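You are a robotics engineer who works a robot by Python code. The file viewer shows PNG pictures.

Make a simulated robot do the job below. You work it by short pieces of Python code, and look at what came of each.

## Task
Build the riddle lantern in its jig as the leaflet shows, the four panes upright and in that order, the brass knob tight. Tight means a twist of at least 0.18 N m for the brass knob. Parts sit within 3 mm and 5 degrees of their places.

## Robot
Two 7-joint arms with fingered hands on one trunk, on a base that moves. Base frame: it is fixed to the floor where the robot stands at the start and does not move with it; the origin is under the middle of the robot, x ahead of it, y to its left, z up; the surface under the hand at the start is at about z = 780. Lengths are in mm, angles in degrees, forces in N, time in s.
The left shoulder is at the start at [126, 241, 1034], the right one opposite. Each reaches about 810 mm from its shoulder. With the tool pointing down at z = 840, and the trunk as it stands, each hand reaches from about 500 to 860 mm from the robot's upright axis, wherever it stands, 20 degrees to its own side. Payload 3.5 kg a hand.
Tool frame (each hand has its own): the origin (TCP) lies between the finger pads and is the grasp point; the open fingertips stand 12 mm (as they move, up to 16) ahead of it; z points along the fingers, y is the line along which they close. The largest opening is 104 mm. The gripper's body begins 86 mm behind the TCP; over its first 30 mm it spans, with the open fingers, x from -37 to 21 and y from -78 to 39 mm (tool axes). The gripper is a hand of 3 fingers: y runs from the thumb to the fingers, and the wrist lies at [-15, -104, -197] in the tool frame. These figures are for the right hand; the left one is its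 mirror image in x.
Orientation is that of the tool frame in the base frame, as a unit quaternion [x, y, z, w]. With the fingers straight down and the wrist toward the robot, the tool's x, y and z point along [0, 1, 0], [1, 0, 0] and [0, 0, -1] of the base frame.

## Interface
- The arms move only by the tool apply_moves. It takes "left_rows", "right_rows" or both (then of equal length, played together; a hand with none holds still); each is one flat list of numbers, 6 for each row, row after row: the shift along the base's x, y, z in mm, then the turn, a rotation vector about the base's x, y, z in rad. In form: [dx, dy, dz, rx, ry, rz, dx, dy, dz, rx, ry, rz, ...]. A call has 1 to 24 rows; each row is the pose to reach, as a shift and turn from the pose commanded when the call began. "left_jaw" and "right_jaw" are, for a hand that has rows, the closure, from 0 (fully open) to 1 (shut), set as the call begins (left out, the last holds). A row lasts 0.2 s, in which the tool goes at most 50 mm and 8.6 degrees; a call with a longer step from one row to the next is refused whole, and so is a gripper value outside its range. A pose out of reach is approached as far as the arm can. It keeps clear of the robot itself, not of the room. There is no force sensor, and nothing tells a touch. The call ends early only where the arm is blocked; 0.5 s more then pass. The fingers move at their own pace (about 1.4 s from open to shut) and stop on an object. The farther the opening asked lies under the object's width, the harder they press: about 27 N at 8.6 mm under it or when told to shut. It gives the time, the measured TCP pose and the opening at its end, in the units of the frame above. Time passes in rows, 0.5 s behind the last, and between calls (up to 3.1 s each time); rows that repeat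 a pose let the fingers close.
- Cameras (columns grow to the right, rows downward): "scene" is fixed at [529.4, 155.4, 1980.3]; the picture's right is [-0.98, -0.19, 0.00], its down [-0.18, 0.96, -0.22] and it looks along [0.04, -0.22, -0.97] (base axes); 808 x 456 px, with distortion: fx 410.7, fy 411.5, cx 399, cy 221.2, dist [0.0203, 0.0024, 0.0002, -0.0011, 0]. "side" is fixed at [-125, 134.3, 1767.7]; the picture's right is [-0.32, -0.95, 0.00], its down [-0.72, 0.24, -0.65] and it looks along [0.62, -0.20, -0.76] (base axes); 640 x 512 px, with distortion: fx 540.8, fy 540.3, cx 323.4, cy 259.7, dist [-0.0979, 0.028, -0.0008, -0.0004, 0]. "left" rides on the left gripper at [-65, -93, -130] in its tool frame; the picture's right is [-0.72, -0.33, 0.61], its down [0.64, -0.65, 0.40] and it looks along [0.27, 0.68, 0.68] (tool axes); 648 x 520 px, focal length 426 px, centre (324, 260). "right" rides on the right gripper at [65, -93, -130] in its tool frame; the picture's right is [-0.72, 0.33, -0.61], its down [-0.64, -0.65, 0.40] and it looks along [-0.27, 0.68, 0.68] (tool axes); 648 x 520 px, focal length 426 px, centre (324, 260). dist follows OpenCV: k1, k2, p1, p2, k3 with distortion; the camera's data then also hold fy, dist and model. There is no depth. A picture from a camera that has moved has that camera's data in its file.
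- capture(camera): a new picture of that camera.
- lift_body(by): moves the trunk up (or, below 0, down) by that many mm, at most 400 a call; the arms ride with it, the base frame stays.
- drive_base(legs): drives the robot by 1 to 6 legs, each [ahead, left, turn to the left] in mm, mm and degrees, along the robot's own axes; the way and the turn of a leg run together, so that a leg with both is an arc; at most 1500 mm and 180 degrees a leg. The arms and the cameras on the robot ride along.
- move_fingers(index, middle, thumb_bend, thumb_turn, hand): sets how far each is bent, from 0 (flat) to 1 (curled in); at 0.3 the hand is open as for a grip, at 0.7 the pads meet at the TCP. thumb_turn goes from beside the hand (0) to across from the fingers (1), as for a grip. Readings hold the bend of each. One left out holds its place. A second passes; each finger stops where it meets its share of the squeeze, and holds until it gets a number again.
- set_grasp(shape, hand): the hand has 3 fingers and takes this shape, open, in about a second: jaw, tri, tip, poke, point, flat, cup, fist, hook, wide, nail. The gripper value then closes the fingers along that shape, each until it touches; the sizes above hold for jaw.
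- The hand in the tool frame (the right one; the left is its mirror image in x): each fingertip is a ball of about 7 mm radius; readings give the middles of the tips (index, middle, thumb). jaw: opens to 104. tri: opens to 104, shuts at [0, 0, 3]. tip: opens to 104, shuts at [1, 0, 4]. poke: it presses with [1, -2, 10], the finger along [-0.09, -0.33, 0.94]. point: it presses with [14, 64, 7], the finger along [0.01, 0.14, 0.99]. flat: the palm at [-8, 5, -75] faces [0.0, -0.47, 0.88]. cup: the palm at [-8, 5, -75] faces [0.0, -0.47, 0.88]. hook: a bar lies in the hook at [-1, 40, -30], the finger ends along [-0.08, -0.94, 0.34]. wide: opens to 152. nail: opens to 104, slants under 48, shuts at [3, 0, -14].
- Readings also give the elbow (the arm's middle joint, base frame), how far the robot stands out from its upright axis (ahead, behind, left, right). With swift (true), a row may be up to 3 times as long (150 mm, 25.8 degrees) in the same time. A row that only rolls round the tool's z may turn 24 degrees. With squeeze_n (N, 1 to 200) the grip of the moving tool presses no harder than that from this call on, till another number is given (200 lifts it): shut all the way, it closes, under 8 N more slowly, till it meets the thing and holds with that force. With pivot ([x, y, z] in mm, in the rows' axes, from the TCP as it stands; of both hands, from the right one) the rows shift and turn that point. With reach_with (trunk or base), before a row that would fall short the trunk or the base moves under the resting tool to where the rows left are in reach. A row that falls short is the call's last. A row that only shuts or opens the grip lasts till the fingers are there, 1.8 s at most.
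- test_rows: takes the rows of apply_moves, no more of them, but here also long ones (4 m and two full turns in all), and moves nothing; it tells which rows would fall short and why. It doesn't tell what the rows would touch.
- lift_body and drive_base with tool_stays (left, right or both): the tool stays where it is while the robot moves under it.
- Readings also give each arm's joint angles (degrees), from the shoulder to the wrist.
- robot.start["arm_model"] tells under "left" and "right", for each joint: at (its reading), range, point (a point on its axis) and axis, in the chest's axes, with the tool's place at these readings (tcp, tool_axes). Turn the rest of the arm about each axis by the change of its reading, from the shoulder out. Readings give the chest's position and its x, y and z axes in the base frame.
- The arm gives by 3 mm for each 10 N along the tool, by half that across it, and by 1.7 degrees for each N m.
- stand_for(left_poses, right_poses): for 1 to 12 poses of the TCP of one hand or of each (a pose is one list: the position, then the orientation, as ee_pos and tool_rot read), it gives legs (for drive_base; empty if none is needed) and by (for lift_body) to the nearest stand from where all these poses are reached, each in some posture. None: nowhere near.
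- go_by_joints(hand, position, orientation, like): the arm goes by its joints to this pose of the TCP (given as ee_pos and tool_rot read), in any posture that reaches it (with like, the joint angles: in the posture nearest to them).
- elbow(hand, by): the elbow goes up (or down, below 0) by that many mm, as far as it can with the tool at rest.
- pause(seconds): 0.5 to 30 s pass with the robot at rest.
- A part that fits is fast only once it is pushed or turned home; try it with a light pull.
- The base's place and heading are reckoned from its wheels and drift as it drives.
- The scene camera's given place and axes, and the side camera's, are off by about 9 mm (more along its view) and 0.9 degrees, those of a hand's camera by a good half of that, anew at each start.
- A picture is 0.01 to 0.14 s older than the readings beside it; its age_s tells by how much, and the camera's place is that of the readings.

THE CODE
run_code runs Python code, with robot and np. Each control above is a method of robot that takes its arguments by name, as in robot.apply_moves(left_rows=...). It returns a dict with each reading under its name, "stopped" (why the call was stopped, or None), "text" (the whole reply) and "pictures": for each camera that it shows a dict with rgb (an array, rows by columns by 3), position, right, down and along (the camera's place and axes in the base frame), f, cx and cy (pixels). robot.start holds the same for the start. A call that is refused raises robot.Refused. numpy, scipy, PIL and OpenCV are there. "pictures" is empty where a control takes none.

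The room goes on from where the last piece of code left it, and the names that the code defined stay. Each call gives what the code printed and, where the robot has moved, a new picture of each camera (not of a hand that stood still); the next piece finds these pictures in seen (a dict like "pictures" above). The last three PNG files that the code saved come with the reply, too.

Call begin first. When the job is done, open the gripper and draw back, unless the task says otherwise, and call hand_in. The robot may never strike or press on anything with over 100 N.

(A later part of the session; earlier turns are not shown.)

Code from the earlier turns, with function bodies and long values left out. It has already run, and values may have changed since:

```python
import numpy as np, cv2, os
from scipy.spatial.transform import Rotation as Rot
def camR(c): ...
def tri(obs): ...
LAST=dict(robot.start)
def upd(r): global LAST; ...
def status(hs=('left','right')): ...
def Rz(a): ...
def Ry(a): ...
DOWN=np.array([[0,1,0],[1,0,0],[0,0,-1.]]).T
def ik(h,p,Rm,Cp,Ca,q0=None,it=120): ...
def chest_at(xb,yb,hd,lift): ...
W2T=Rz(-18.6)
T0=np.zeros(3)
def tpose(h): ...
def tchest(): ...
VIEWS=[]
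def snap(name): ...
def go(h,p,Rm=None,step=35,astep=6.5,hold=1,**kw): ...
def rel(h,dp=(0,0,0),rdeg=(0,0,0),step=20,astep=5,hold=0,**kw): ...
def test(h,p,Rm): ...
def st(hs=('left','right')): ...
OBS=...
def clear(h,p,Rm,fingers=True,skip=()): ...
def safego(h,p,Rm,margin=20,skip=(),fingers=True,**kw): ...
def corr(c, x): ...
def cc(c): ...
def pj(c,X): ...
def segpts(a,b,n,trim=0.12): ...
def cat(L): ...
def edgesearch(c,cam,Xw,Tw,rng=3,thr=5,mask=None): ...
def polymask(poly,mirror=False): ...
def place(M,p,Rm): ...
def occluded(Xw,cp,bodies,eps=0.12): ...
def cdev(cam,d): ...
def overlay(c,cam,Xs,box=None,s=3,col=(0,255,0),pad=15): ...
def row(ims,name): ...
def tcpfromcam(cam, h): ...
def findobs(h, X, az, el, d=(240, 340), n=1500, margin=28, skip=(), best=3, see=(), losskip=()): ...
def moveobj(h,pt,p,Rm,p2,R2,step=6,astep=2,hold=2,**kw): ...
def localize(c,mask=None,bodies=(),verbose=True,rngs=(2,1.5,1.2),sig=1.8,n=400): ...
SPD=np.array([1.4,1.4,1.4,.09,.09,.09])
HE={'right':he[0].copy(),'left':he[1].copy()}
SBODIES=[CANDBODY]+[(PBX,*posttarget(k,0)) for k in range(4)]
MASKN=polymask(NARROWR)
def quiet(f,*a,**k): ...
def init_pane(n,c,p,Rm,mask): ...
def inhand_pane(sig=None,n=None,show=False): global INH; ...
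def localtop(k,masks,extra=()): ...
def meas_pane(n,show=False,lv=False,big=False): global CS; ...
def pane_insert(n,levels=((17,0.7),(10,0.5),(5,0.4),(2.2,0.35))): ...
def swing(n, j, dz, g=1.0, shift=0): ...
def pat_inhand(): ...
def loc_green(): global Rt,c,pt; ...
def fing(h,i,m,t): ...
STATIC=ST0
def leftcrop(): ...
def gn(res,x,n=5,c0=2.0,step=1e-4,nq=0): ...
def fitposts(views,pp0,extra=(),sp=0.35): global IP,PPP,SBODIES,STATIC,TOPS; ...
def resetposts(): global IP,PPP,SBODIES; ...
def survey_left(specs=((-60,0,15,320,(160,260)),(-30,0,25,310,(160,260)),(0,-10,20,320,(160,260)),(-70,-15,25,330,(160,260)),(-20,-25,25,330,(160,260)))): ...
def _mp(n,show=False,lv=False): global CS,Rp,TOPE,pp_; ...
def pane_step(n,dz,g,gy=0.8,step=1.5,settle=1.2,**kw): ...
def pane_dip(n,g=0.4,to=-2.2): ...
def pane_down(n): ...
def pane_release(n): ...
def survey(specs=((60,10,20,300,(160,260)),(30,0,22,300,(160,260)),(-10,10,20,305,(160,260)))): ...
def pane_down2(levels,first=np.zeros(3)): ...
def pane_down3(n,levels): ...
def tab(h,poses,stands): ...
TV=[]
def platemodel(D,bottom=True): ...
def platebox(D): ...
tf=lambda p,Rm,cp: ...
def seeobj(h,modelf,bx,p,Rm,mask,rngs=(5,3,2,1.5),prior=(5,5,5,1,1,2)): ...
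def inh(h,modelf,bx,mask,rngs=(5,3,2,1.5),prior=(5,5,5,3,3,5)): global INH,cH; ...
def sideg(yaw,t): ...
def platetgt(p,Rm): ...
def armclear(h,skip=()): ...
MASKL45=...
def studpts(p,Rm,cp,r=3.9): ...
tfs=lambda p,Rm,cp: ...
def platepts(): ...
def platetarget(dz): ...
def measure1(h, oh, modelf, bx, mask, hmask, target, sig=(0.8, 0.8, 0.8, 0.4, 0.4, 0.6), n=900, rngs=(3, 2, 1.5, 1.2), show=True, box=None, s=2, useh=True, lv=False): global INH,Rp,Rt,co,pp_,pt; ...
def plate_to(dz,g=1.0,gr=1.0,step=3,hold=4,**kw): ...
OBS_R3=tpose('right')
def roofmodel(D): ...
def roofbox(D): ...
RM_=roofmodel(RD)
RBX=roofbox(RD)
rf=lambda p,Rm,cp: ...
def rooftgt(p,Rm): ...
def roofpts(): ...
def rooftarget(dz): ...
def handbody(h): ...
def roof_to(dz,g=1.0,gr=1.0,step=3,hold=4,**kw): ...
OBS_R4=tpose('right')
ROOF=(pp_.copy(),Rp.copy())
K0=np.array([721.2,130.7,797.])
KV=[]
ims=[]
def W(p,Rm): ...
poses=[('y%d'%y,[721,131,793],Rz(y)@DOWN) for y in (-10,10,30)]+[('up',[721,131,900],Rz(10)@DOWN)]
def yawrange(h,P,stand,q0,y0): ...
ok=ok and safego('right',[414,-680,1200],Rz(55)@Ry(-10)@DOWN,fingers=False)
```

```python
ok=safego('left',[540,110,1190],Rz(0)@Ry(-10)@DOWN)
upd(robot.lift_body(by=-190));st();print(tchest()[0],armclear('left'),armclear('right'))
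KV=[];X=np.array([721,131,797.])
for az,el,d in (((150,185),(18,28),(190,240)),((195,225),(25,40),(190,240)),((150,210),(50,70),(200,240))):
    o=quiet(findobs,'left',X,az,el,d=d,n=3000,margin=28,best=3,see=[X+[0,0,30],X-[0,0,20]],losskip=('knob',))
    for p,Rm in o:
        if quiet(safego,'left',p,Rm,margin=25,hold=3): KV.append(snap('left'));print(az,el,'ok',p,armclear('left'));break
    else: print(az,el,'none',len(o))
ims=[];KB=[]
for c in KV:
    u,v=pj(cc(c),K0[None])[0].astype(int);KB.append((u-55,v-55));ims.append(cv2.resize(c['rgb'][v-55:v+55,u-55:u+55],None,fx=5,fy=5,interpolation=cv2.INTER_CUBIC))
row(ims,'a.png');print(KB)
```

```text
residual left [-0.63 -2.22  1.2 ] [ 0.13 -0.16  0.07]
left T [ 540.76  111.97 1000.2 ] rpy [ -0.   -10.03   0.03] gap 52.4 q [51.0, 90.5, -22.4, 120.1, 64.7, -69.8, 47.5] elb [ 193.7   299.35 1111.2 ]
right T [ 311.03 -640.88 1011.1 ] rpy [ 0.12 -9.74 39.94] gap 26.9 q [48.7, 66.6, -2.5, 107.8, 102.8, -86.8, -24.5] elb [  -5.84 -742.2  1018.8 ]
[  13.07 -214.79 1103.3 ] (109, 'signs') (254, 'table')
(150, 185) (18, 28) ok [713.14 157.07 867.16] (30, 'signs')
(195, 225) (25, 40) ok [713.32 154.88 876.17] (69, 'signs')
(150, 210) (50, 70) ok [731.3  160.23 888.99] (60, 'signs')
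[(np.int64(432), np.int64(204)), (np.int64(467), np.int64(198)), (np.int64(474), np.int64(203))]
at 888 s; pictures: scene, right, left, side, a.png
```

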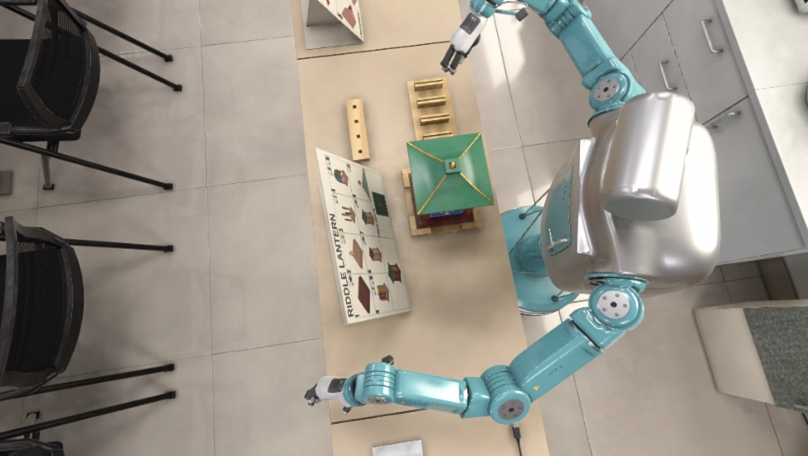

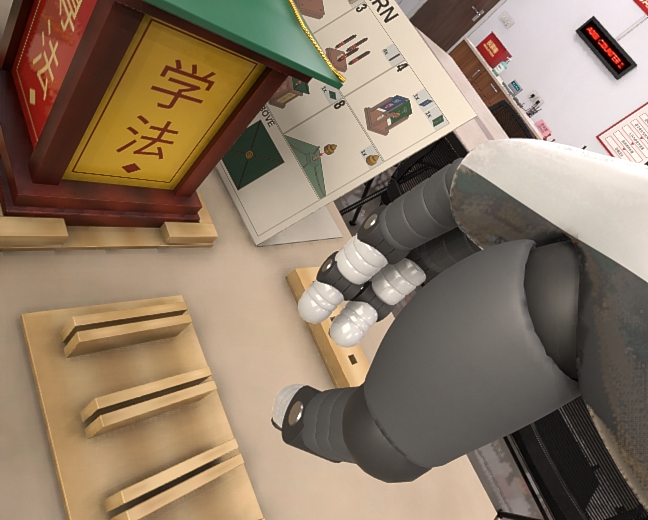

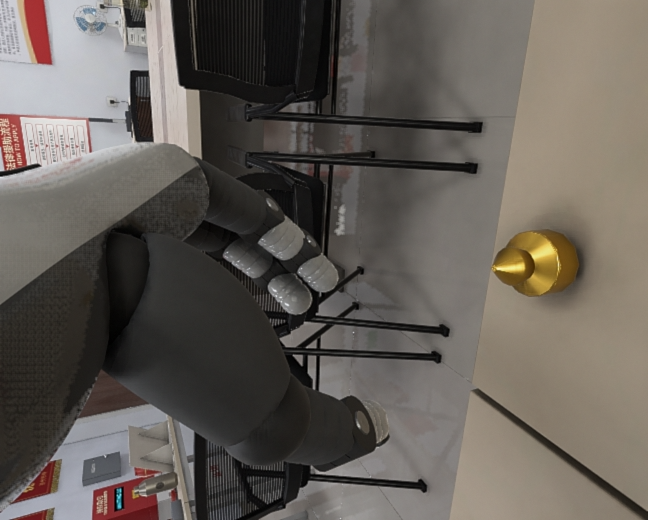

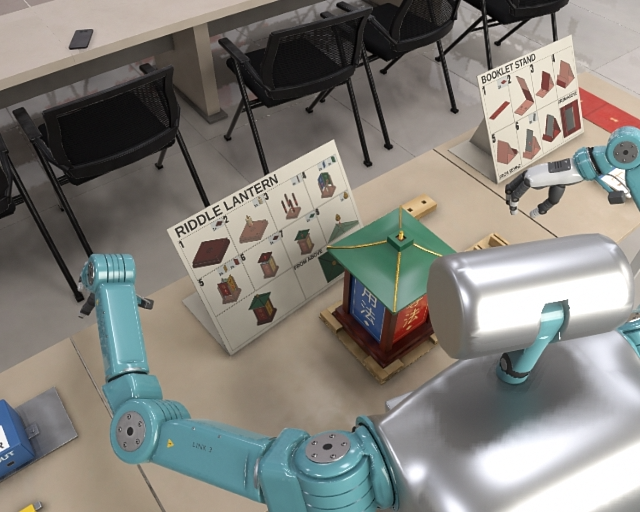

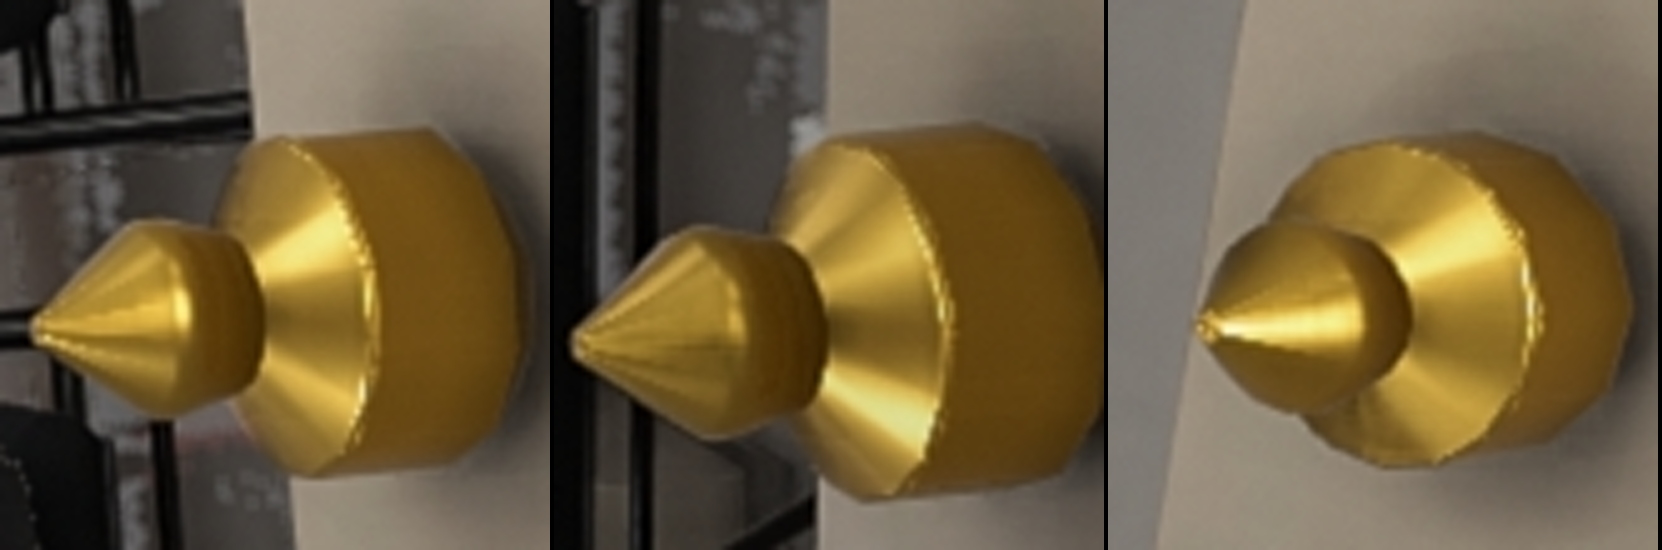

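```python
def kprof(D): r0,h0,rn,hn,rb,hb,H=D;return np.array([[r0,0],[r0,h0],[rn,hn],[rb,hb],[0.7,H]])
def knobpts(D,o,phi=None):
    # o: camera in the knob's frame; fixed number of points
    P=kprof(D);a0=np.arctan2(o[1],o[0]);d=np.hypot(o[0],o[1]);L=[]
    for (ra,za),(rb_,zb),n,tr in ((P[0],P[1],7,0.12),(P[3],P[4],7,0.15),(P[1],P[2],4,0.12)):
        k=(rb_-ra)/(zb-za);ca=np.clip((ra+k*(o[2]-za))/d,-0.999,0.999);da=np.arccos(ca)
        for a in (a0-da,a0+da): L.append(segpts((ra*np.cos(a),ra*np.sin(a),za),(rb_*np.cos(a),rb_*np.sin(a),zb),n,tr))
    da=np.arccos(P[0,0]/d)
    for (r,z),aa in ((P[0],a0+np.linspace(-1,1,16)*da*0.92),(P[1],a0+np.arange(28)*2*np.pi/28),(P[3],a0+np.r_[np.linspace(1.0,np.pi,7),-np.linspace(1.0,np.pi-.3,6)])):
        L.append((np.c_[r*np.cos(aa),r*np.sin(aa),z+0*aa],np.c_[-np.sin(aa),np.cos(aa),0*aa]))
    return cat(L)
def knobhid(D,X,o,eps=0.25):
    P=kprof(D);d=(o-X);d/=np.linalg.norm(d,axis=1)[:,None];Q=X[:,None]+d[:,None]*np.linspace(0.5,45,90)[None,:,None]
    return ((Q[...,2]>0.1)&(Q[...,2]<P[-1,1])&(np.hypot(Q[...,0],Q[...,1])<np.interp(Q[...,2],P[:,1],P[:,0])-eps)).any(1)
cam0=[corr(c,HE['left']) for c in KV]
tip,e_=tri([(cam0[0],(432+32/5,204+329/5)),(cam0[1],(467+(573-554)/5,198+346/5)),(cam0[2],(474+(1203-1108)/5,203+327/5))]);print(tip,e_)
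x=np.r_[tip[:2],tip[2]-38,14.6,13.5,5.5,21,7.6,27,38,np.zeros(18)]
for rng in (5,4,3,2,1.5,1.2):
    cams=lambda x:[cdev(c0,d) for c0,d in zip(cam0,x[10:].reshape(-1,6))];E=[]
    mod=lambda x,cam:place(knobpts(x[3:10],cam['position']-x[:3]),x[:3],np.eye(3))
    for c,cam in zip(KV,cams(x)):
        Xw,Tw=mod(x,cam);q,n_,ok=edgesearch(c,cam,Xw,Tw,rng=rng,thr=4);E.append((q,n_,ok&~knobhid(x[3:10],Xw-x[:3],cam['position']-x[:3])))
    def res(x): return np.concatenate([((pj(cam,mod(x,cam)[0][ok])-q[ok])*n_[ok]).sum(1)/0.5 for cam,(q,n_,ok) in zip(cams(x),E)]+[(x[10:].reshape(-1,6)/SPD).ravel(),[(x[2]-780.6)/0.7,(x[5]-5.5)/0.7,(x[6]-21)/1]])
    x,sd_,r0=gn(res,x,3,c0=max(1.5,rng),nq=21)
print(x[:10],sd_[:10],x[10:].reshape(-1,6),(np.abs(r0)<1.5).mean(),sep='\n')
KD=x[3:10].copy();KP0=x[:3].copy()
row([overlay(c,cam,[mod(x,cam)[0][e[2]]],box=(b[0],b[1],b[0]+115,b[1]+110),s=4.6) for c,cam,e,b in zip(KV,cams(x),E,KB)],'a.png')
```

```text
[720.37 133.38 818.91] [array([1.3, 0.3]), array([-1.5, -1.2]), array([0.2, 0.8])]
[720.99 133.36 780.62  14.56  16.03   5.42  20.65   8.83  27.59  38.48]
[1.43 0.87 0.67 0.11 0.14 0.66 0.43 0.09 0.23 0.32]
[[ 0.62  0.2   0.02 -0.   -0.01  0.05]
 [-0.17 -0.41  0.43 -0.    0.04 -0.02]
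 [-0.16  0.23 -0.57  0.02 -0.01 -0.04]]
0.7860082304526749
at 888 s; pictures: a.png
```

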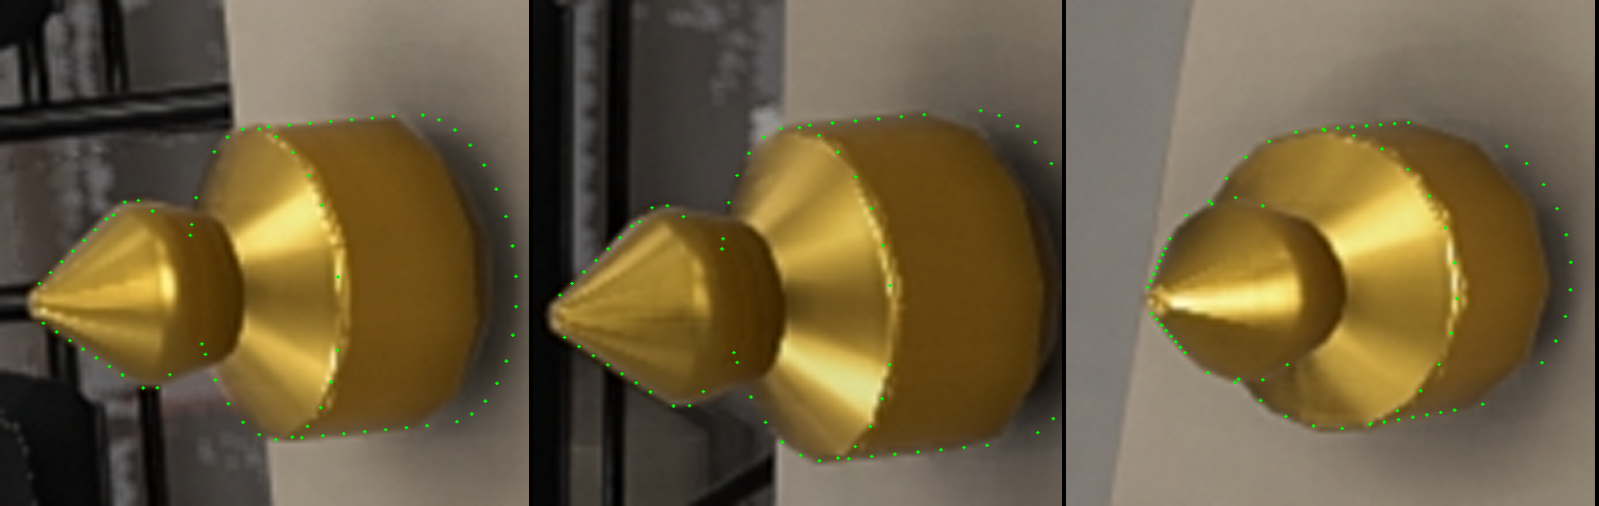

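```python
def kprof(D): r0,h0,rn,hn,rb,hb,H,zb=D;return np.array([[r0,zb],[r0,h0],[rn,hn],[rb,hb],[0.7,H]])
def knobhid(D,X,o,eps=0.25):
    P=kprof(D);d=(o-X);d/=np.linalg.norm(d,axis=1)[:,None];Q=X[:,None]+d[:,None]*np.linspace(0.5,45,90)[None,:,None]
    return ((Q[...,2]>P[0,1]+0.1)&(Q[...,2]<P[-1,1])&(np.hypot(Q[...,0],Q[...,1])<np.interp(Q[...,2],P[:,1],P[:,0])-eps)).any(1)
x=np.r_[KP0,14.56,16,6.5,22,8.3,27.6,38.5,3.2,np.zeros(18)]
for rng in (4,3,2,1.5,1.2):
    cams=lambda x:[cdev(c0,d) for c0,d in zip(cam0,x[11:].reshape(-1,6))];E=[]
    mod=lambda x,cam:place(knobpts(x[3:11],cam['position']-x[:3]),x[:3],np.eye(3))
    for c,cam in zip(KV,cams(x)):
        Xw,Tw=mod(x,cam);q,n_,ok=edgesearch(c,cam,Xw,Tw,rng=rng,thr=4);E.append((q,n_,ok&~knobhid(x[3:11],Xw-x[:3],cam['position']-x[:3])))
    def res(x): return np.concatenate([((pj(cam,mod(x,cam)[0][ok])-q[ok])*n_[ok]).sum(1)/0.5 for cam,(q,n_,ok) in zip(cams(x),E)]+[(x[11:].reshape(-1,6)/SPD).ravel(),[(x[2]-780.6)/0.1,(x[5]-6.5)/0.3,(x[6]-22)/0.5]])
    x,sd_,r0=gn(res,x,3,c0=max(1.5,rng),nq=21)
print(x[:11],sd_[:11],x[11:].reshape(-1,6),(np.abs(r0)<1.5).mean(),sep='\n')
KD=x[3:11].copy();KP0=x[:3].copy()
row([overlay(c,cam,[mod(x,cam)[0][e[2]]],box=(b[0],b[1],b[0]+115,b[1]+110),s=4.6) for c,cam,e,b in zip(KV,cams(x),E,KB)],'a.png')
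```

```text
[718.63 132.81 780.6   14.37  17.98   6.49  21.92   8.68  29.4   40.06   5.99]
[1.53 0.88 0.1  0.12 0.55 0.3  0.48 0.09 0.5  0.48 0.61]
[[-0.01 -0.14  0.33 -0.    0.03  0.06]
 [-0.72 -0.23  0.64  0.    0.04 -0.01]
 [ 0.43  0.57 -0.81  0.02 -0.01 -0.03]]
0.8677685950413223
at 888 s; pictures: a.png
```

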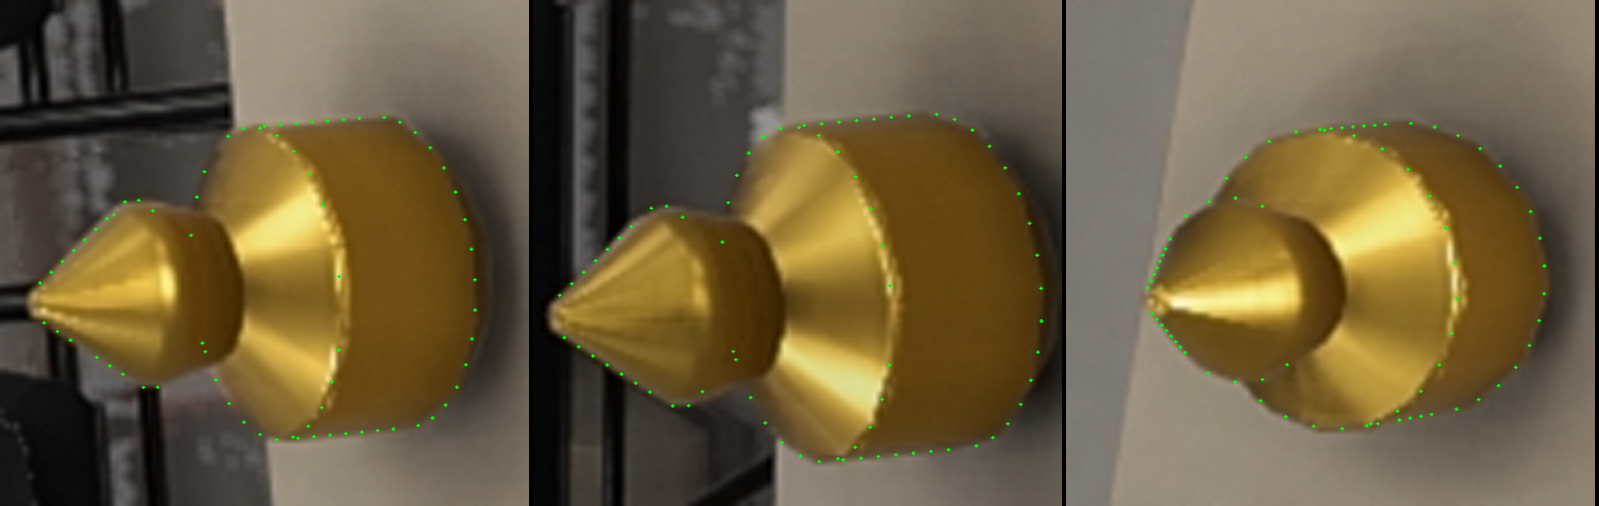

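```python
def fitknob(views,masks,p,Rm,rngs=(4,3,2,1.5),prior=(4,4,4,2,2),bodies=(),thr=4):
    x=np.zeros(5);po=lambda x:(p+x[:3],Rot.from_rotvec(np.radians(np.r_[x[3:],0])).as_matrix()@Rm)
    def mod(x,cam): P_,R_=po(x);return place(knobpts(KD,(cam['position']-P_)@R_),P_,R_)
    for rng in rngs:
        E=[];P_,R_=po(x)
        for c,m in zip(views,masks):
            cam=cc(c);Xw,Tw=mod(x,cam);q,n_,ok=edgesearch(c,cam,Xw,Tw,rng=rng,mask=m,thr=thr)
            E.append((q,n_,ok&~knobhid(KD,(Xw-P_)@R_,(cam['position']-P_)@R_)&~occluded(Xw,cam['position'],list(bodies))))
        x,sd_,r0=gn(lambda x:np.concatenate([((pj(cc(c),mod(x,cc(c))[0])-q)*n_).sum(1)[ok]/0.5 for c,(q,n_,ok) in zip(views,E)]+[x/np.array(prior)]),x,3,c0=max(1.5,rng),nq=5)
    fitknob.pts=[mod(x,cc(c))[0][e[2]] for c,e in zip(views,E)];fitknob.info='n %s inl %.2f sd %s'%([int(e[2].sum()) for e in E],(np.abs(r0)<1.5).mean(),sd_)
    return po(x)
def kcrop(c,p,Xs,w=60,s=4.5):
    u,v=pj(cc(c),(p+[0,0,18])[None])[0].astype(int);u=int(np.clip(u,w,648-w));v=int(np.clip(v,w,520-w));return overlay(c,cc(c),Xs,box=(u-w,v-w,u+w,v+w),s=s)
GO4=np.array([2.0,0.3,3.6]);Rg=Rz(12)@DOWN
ktgt=lambda p:p+[0,0,11.8]-Rg@GO4
print(test('left',ktgt(KP0),Rg)[:60],clear('left',ktgt(KP0),Rg,skip=('knob','table')))
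ok=safego('left',ktgt(KP0)+[0,0,90],Rg,margin=20);print(ok)
if ok:
    go('left',ktgt(KP0)+[0,0,45],Rg,step=12,hold=2);c=snap('left');c['fit']=corr(c,HE['left']);pt,Rt=tcpfromcam(cc(c),'left')
    p,Rm=fitknob([c],[MASKL45],KP0,np.eye(3),rngs=(7,5,3,2,1.5),prior=(4,4,.3,.05,.05));print(p,fitknob.info);st();print(armclear('left'))
    row([kcrop(c,p,[fitknob.pts[0]])],'a.png')
```

```text
every row is in reach
left fingertips at the last pose, as n (np.float64(43.2), 'leaf')
  residual left [1.89 0.32 1.7 ] [ 0.24 -0.09  0.09]
True
[719.83 131.69 780.62] n [63] inl 0.94 sd [0.13 0.12 0.24 0.05 0.05]
left T [718.28 131.57 842.1 ] rpy [-0.16  0.04 11.81] gap 52.4 q [67.5, 41.1, -23.1, 57.8, 31.6, -71.1, 20.7] elb [339.45 145.85 981.5 ]
right T [ 312.01 -641.1  1010.3 ] rpy [ 0.12 -9.74 39.94] gap 26.9 q [48.8, 66.6, -2.6, 107.8, 102.8, -86.8, -24.5] elb [  -6.73 -743.91 1017.2 ]
(56, 'signs')
at 891 s; pictures: scene, left, side, a.png
```

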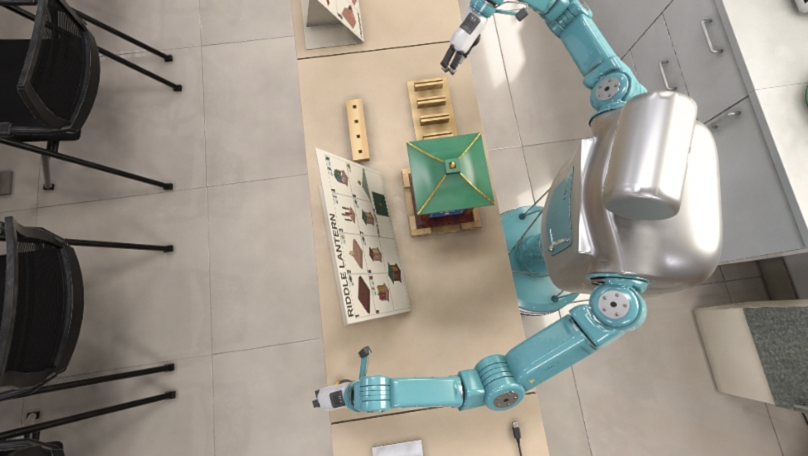

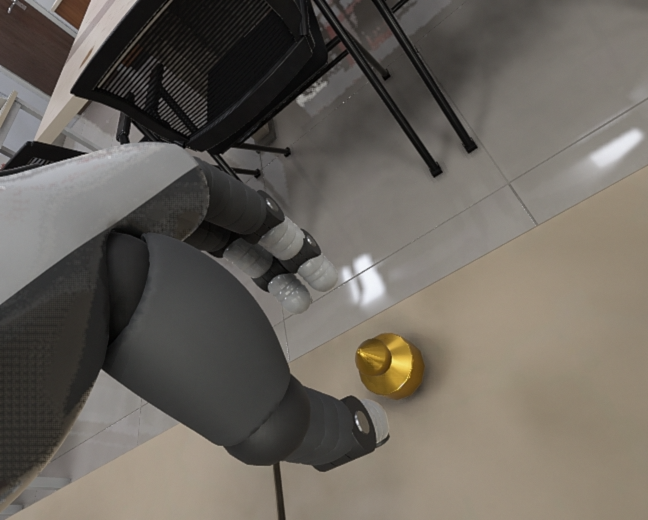

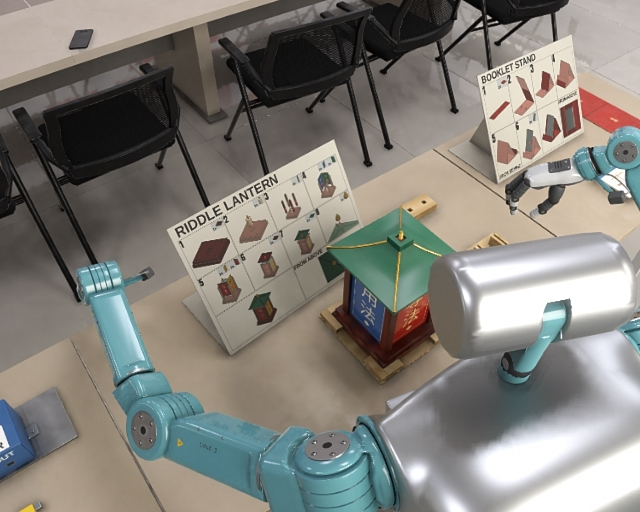

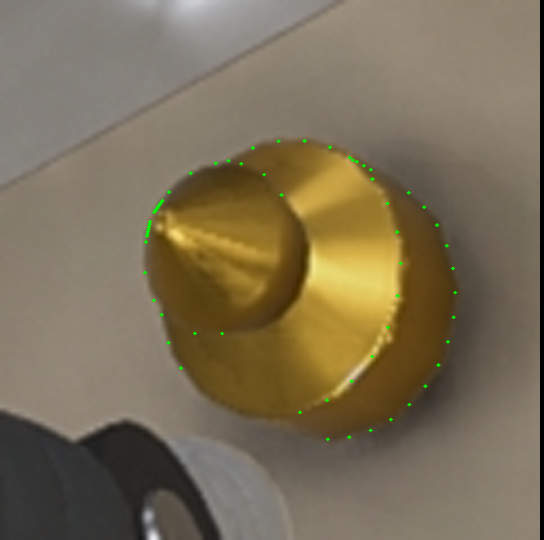

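```python
moveobj('left',pt,pt,Rt,ktgt(p),Rg,step=6)
c=snap('left');c['fit']=corr(c,HE['left']);pt,Rt=tcpfromcam(cc(c),'left')
p,Rm=fitknob([c],[MASKL45],p,np.eye(3),rngs=(5,3,2,1.5),prior=(4,4,.5,.05,.05));print(p,fitknob.info,'in tool',Rt.T@(p+[0,0,11.8]-pt));st();print(armclear('left'))
tips=np.array(LAST['left_fingertips'])@Rt.T+pt;print((tips-p)@Rz(12))
row([kcrop(c,p,[fitknob.pts[0],tips],w=90,s=4)],'a.png')
```

```text
[720.63 131.92 780.53] n [49] inl 0.80 sd [0.15 0.16 0.26 0.05 0.05] in tool [ 1.63 -0.02  4.46]
left T [721.32 131.18 795.6 ] rpy [ 0.01 -0.26 12.32] gap 52.4 q [64.6, 39.0, -23.4, 53.4, 29.9, -64.3, 21.2] elb [335.73 137.6  966.8 ]
right T [ 312.04 -641.01 1010.3 ] rpy [ 0.12 -9.74 39.94] gap 26.9 q [48.8, 66.6, -2.6, 107.8, 102.8, -86.8, -24.5] elb [  -6.62 -737.62 1017.2 ]
(61, 'signs')
[[ 33.15  -7.4   12.67]
 [ 33.48   9.41  12.59]
 [-34.09   0.92  13.05]]
at 894 s; pictures: scene, left, side, a.png
```

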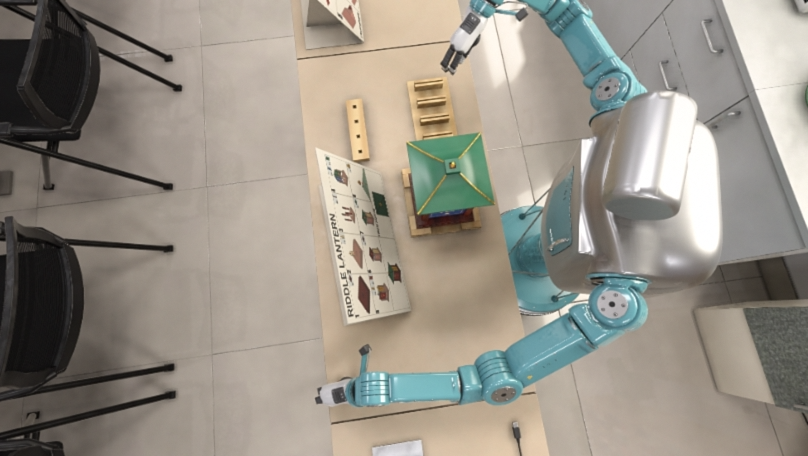

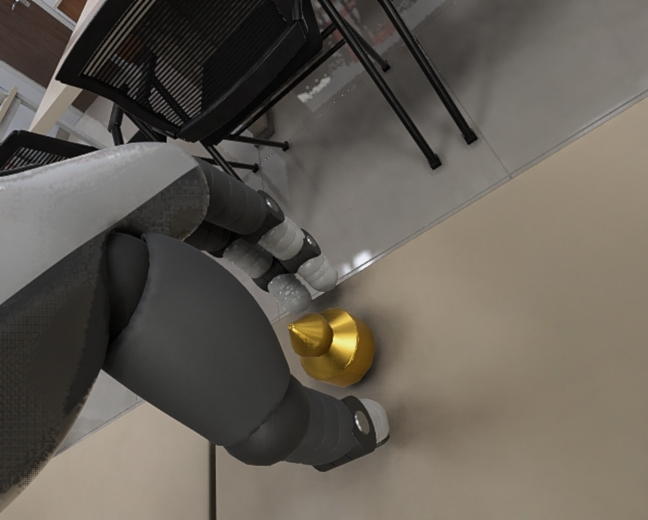

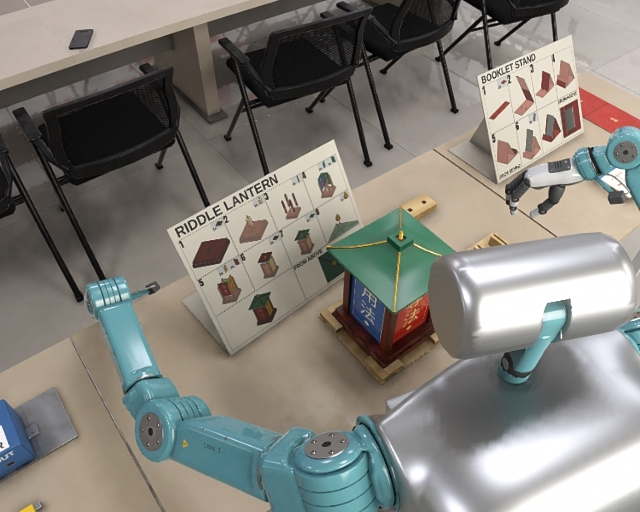

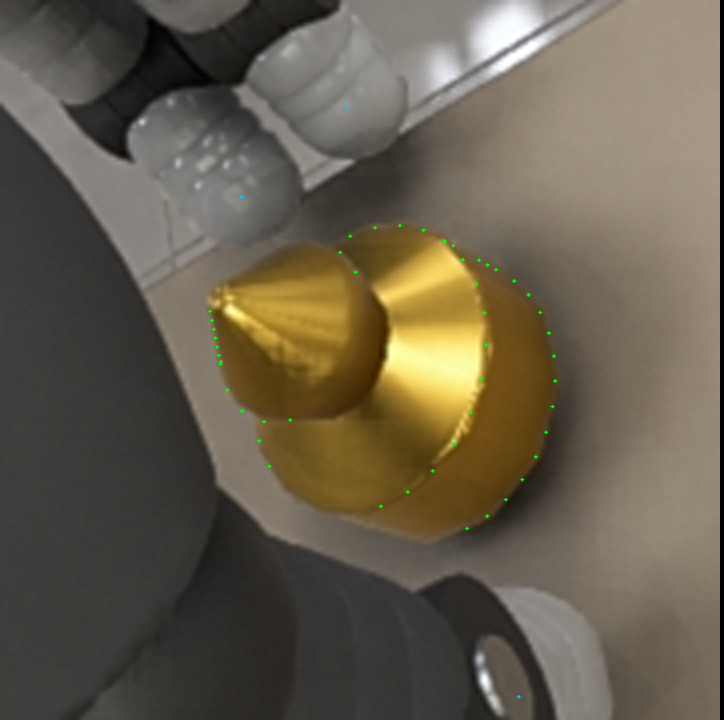

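```python
st();print(LAST['clock'],LAST['left_fingertips'])
MASKLK=polymask([(0,165),(60,150),(150,137),(185,145),(212,162),(275,195),(305,232),(330,262),(355,292),(352,312),(335,312),(305,316),(288,322),(284,340),(305,362),(345,362),(372,362),(390,380),(390,415),(330,448),(285,445),(250,452),(225,440),(105,375),(75,430),(0,519)])
def kinh(rngs=(5,3,2,1.5),prior=(3,3,2,4,4),show=True):
    global KIN,cH
    c=snap('left');c['fit']=corr(c,HE['left']);pt,Rt=tcpfromcam(cc(c),'left');cH=c
    p,Rm=fitknob([c],[MASKLK],pt+Rt@KIN[0],Rt@KIN[1],rngs=rngs,prior=prior);KIN=(Rt.T@(p-pt),Rt.T@Rm)
    print('knob',p,'axis',np.degrees(Rm[:2,2]),'band centre in tool',KIN[0]+KIN[1]@[0,0,12],'axis in tool',np.degrees(KIN[1][:2,2]),fitknob.info)
    kinh.im=kcrop(c,p,[fitknob.pts[0]],w=80,s=4);return p,Rm
pt,Rt=tcpfromcam(cc(c),'left');KIN=(Rt.T@(p-pt),Rt.T)
fing('left',0.56,0.56,0.56);fing('left',0.625,0.625,0.625)
kinh();im0=kinh.im
rel('left',(0,0,8),step=2,hold=4);kinh();print(LAST['left_fingertips'],LAST['left_bend'])
upd(robot.pause(seconds=2));kinh();print(LAST['left_fingertips'],LAST['left_bend'])
row([im0,kinh.im],'a.png')
```

```text
left T [721.32 131.18 795.6 ] rpy [ 0.01 -0.26 12.32] gap 52.4 q [64.6, 39.0, -23.4, 53.4, 29.9, -64.3, 21.2] elb [335.73 137.6  966.8 ]
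right T [ 312.04 -641.01 1010.3 ] rpy [ 0.12 -9.74 39.94] gap 26.9 q [48.8, 66.6, -2.6, 107.8, 102.8, -86.8, -24.5] elb [  -6.62 -737.62 1017.2 ]
893.6 [[-5.9, 33.1, 3.8], [10.9, 33.5, 3.9], [2.7, -34.1, 3.0]]
(0.56, 0.56, 0.56) gap 37.0 [[-6.5, 24.9, 3.7], [10.6, 25.7, 4.4], [1.5, -26.2, 3.2]] [0.56, 0.56, 0.56, 1.0]
(0.625, 0.625, 0.625) gap 22.5 [[-6.3, 17.0, 4.1], [12.3, 16.9, 4.1], [-0.7, -20.4, 4.5]] [0.63, 0.63, 0.63, 1.0]
knob [720.25 131.98 780.76] axis [-1.17 -1.22] band centre in tool [ 1.79 -0.75  4.3 ] axis in tool [-0.92 -1.13] n [38] inl 0.81 sd [0.33 0.22 0.48 0.46 0.57]
knob [719.68 132.78 787.73] axis [-0.31 -3.01] band centre in tool [ 1.55 -1.2   4.6 ] axis in tool [-2.92 -0.78] n [38] inl 0.84 sd [0.34 0.23 0.49 0.48 0.6 ]
[[-6.3, 17.0, 4.1], [9.5, 17.2, 3.6], [-2.4, -19.8, 4.2]] [0.63, 0.63, 0.63, 1.0]
knob [718.44 132.94 787.34] axis [ 3.61 -3.02] band centre in tool [ 1.81 -1.55  4.8 ] axis in tool [-3.76  3.03] n [39] inl 0.73 sd [0.35 0.21 0.45 0.47 0.61]
[[-6.3, 17.0, 4.1], [9.5, 17.2, 3.6], [-2.4, -19.8, 4.2]] [0.63, 0.63, 0.63, 1.0]
at 899 s; pictures: scene, left, side, a.png
```

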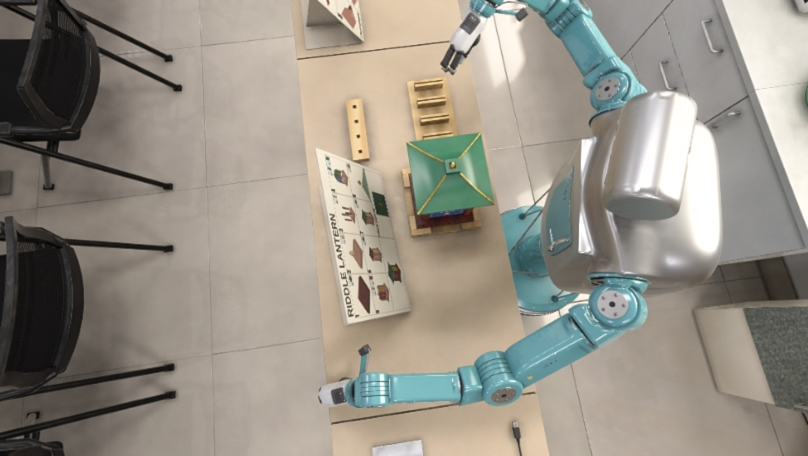

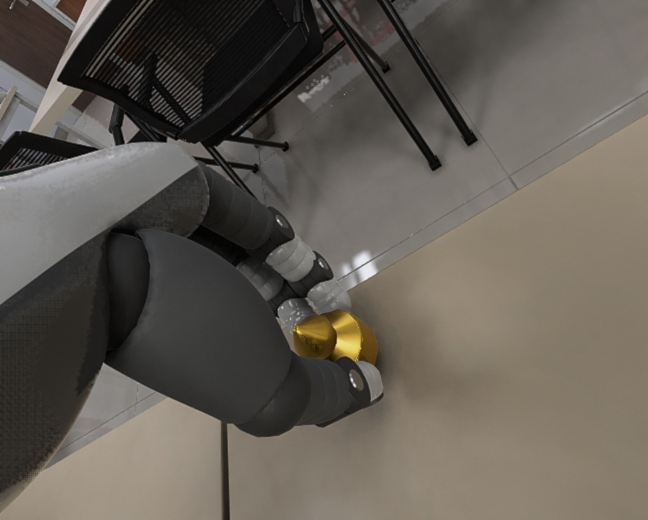

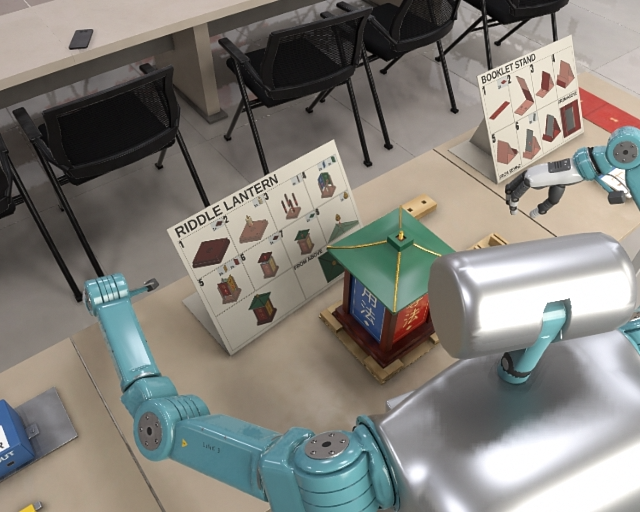

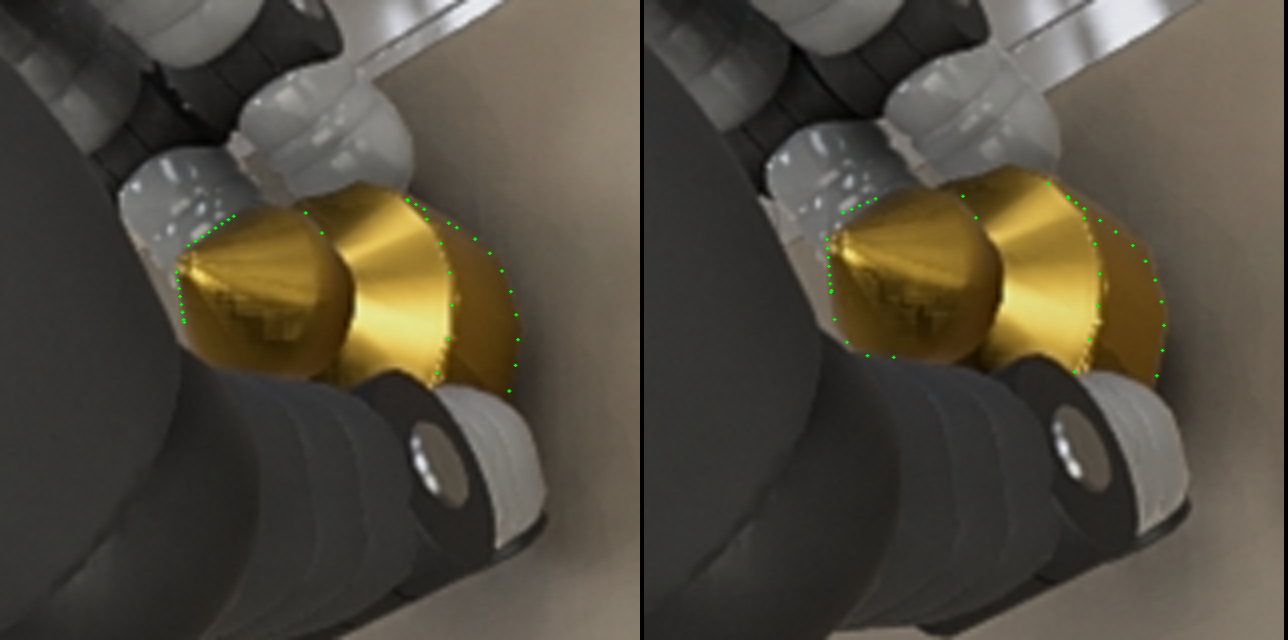

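```python
OBS.pop('knob');p_,R_=tpose('left')
rel('left',(-40,-5,22),step=8)
ok=safego('left',[560,100,900],R_,fingers=False,step=18) and safego('left',[555,70,1000],R_,fingers=False,step=18)
kinh();print(ok,armclear('left'))
if ok:
    upd(robot.lift_body(by=190));st()
    r=upd(robot.drive_base(legs=[[0,0,15],[0,-150,0]]));status();st();print(tchest()[0]);kinh();print(LAST['left_fingertips'])
row([kinh.im],'a.png')
```

```text
residual left [-0.78  2.13  1.5 ] [ 0.14 -0.33  0.  ]
knob [553.2   70.8  981.59] axis [ 0.58 -2.05] band centre in tool [ 1.19 -1.03  4.22] axis in tool [-2.24 -0.1 ] n [41] inl 0.76 sd [0.32 0.21 0.5  0.49 0.56]
True (108, 'signs')
left T [ 558.    70.4 1187.8] rpy [-0.4  -0.23 12.42] gap 21.9 q [61.5, 47.1, -20.9, 98.0, 36.7, -107.4, 38.6] elb [ 279.32  186.34 1198.8 ]
right T [ 312.49 -640.63 1197.7 ] rpy [ 0.37 -9.79 40.03] gap 26.9 q [53.6, 56.9, -12.7, 95.2, 94.9, -91.3, -28.7] elb [  -1.3  -715.56 1203.1 ]
left [418.4, 221.4, 1187.6] [0.374, 0.928, 0.0, 0.0] gap 21.9 q [62.0, 46.9, -21.3, 97.7, 36.6, -107.8, 38.4] elb [127.3, 162.4, 1200.4]
right [610.8, -505.6, 1199.2] [0.139, 0.987, 0.085, 0.01] gap 26.9 q [53.7, 56.9, -12.7, 95.2, 94.9, -91.4, -28.7] elb [390.7, -742.8, 1199.2]
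base [53.6, -346.3, 19.1] chest [73.3, -336.8, 1292.7] [0.9416, 0.3297, -0.0688] out [585.0, 240.0, 529.0, 559.0] travel [-386.0, 368.0] t 910.4
left T [ 467.16   76.38 1187.6 ] rpy [ 0.   0.  27.5] gap 21.9 q [62.0, 46.9, -21.3, 97.7, 36.6, -107.8, 38.4] elb [ 172.45  113.31 1200.4 ]
right T [ 417.63 -674.01 1199.2 ] rpy [ 0.23 -9.81 55.35] gap 26.9 q [53.7, 56.9, -12.7, 95.2, 94.9, -91.4, -28.7] elb [ 133.37 -828.62 1199.2 ]
[ -37.95 -342.59 1292.7 ]
knob [ 465.9    77.24 1170.32] axis [ 0.95 -1.95] band centre in tool [ 1.34 -0.59  4.67] axis in tool [-2.15 -0.08] n [39] inl 0.86 sd [0.26 0.27 0.48 0.55 0.46]
[[-6.3, 17.0, 4.1], [10.3, 17.5, 3.2], [-2.4, -19.8, 4.2]]
at 910 s; pictures: scene, right, left, side, a.png
```

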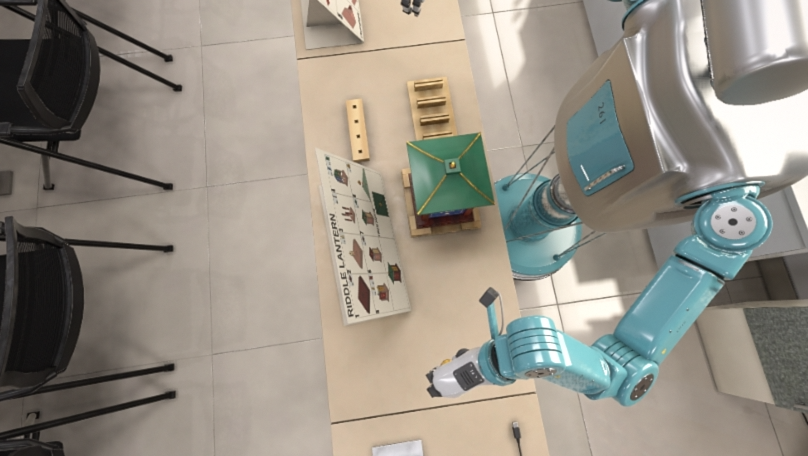

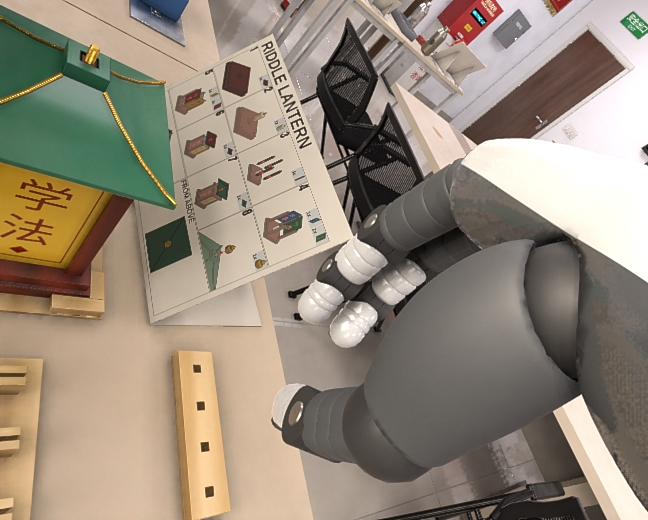

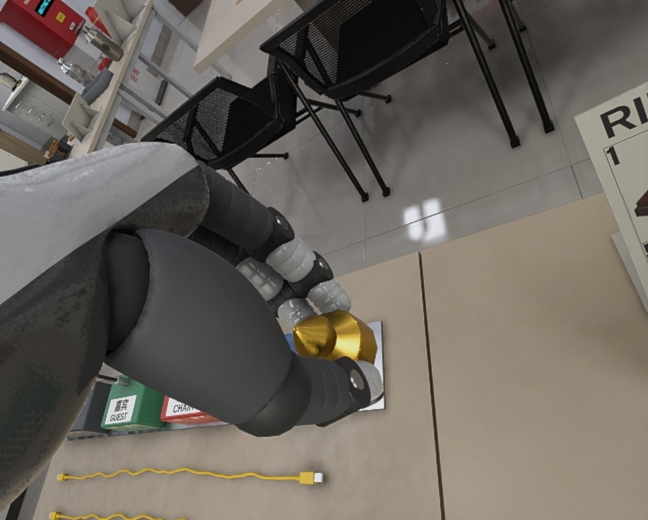

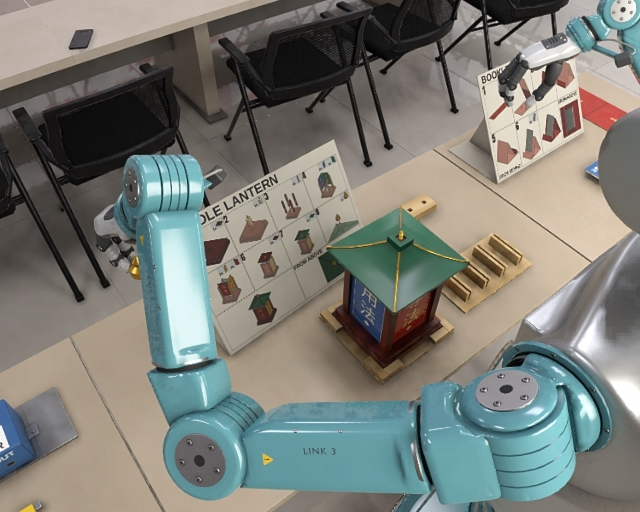

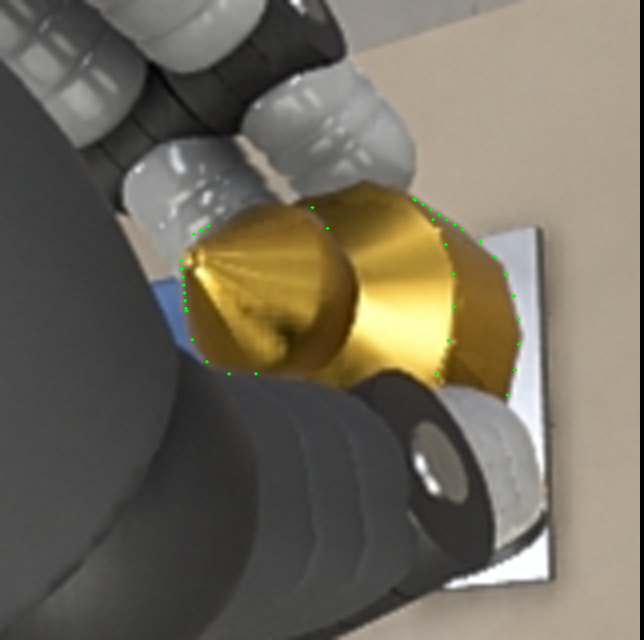

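```python
DV=[]
for P_ in (OBS_R4,OBS_R3):
    if safego('right',*P_,margin=25,fingers=False,hold=3):
        c=snap('right');localize(c,MASKN,rngs=(4,3,2,1.5,1.2),sig=4.5,n=2500);DV.append(c)
d=np.mean([cc(c)['position']-corr(c,HE['right'])['position'] for c in DV],0)
print(d,[np.degrees(Rot.from_matrix(camR(cc(c)).T@camR(corr(c,HE['right']))).as_rotvec()) for c in DV])
row([overlay(c,cc(c),[c['locpts']],box=(0,0,420,520),s=1.7) for c in DV],'a.png')
```

```text
residual right [-0.24  3.04 -2.1 ] [ 0.02 -0.14  0.33]
 loc right n 292 of 322 inl 250 dev [-1.3  -1.8  -0.55] [-0.14  0.01 -0.02]
 loc right n 330 of 347 inl 258 dev [-0.61 -0.74 -0.22] [-0.09 -0.02 -0.1 ]
[-0.95 -1.27 -0.39] [array([ 0.12, -0.08,  0.01]), array([ 0.12, -0.  , -0.06])]
at 914 s; pictures: scene, right, side, a.png
```

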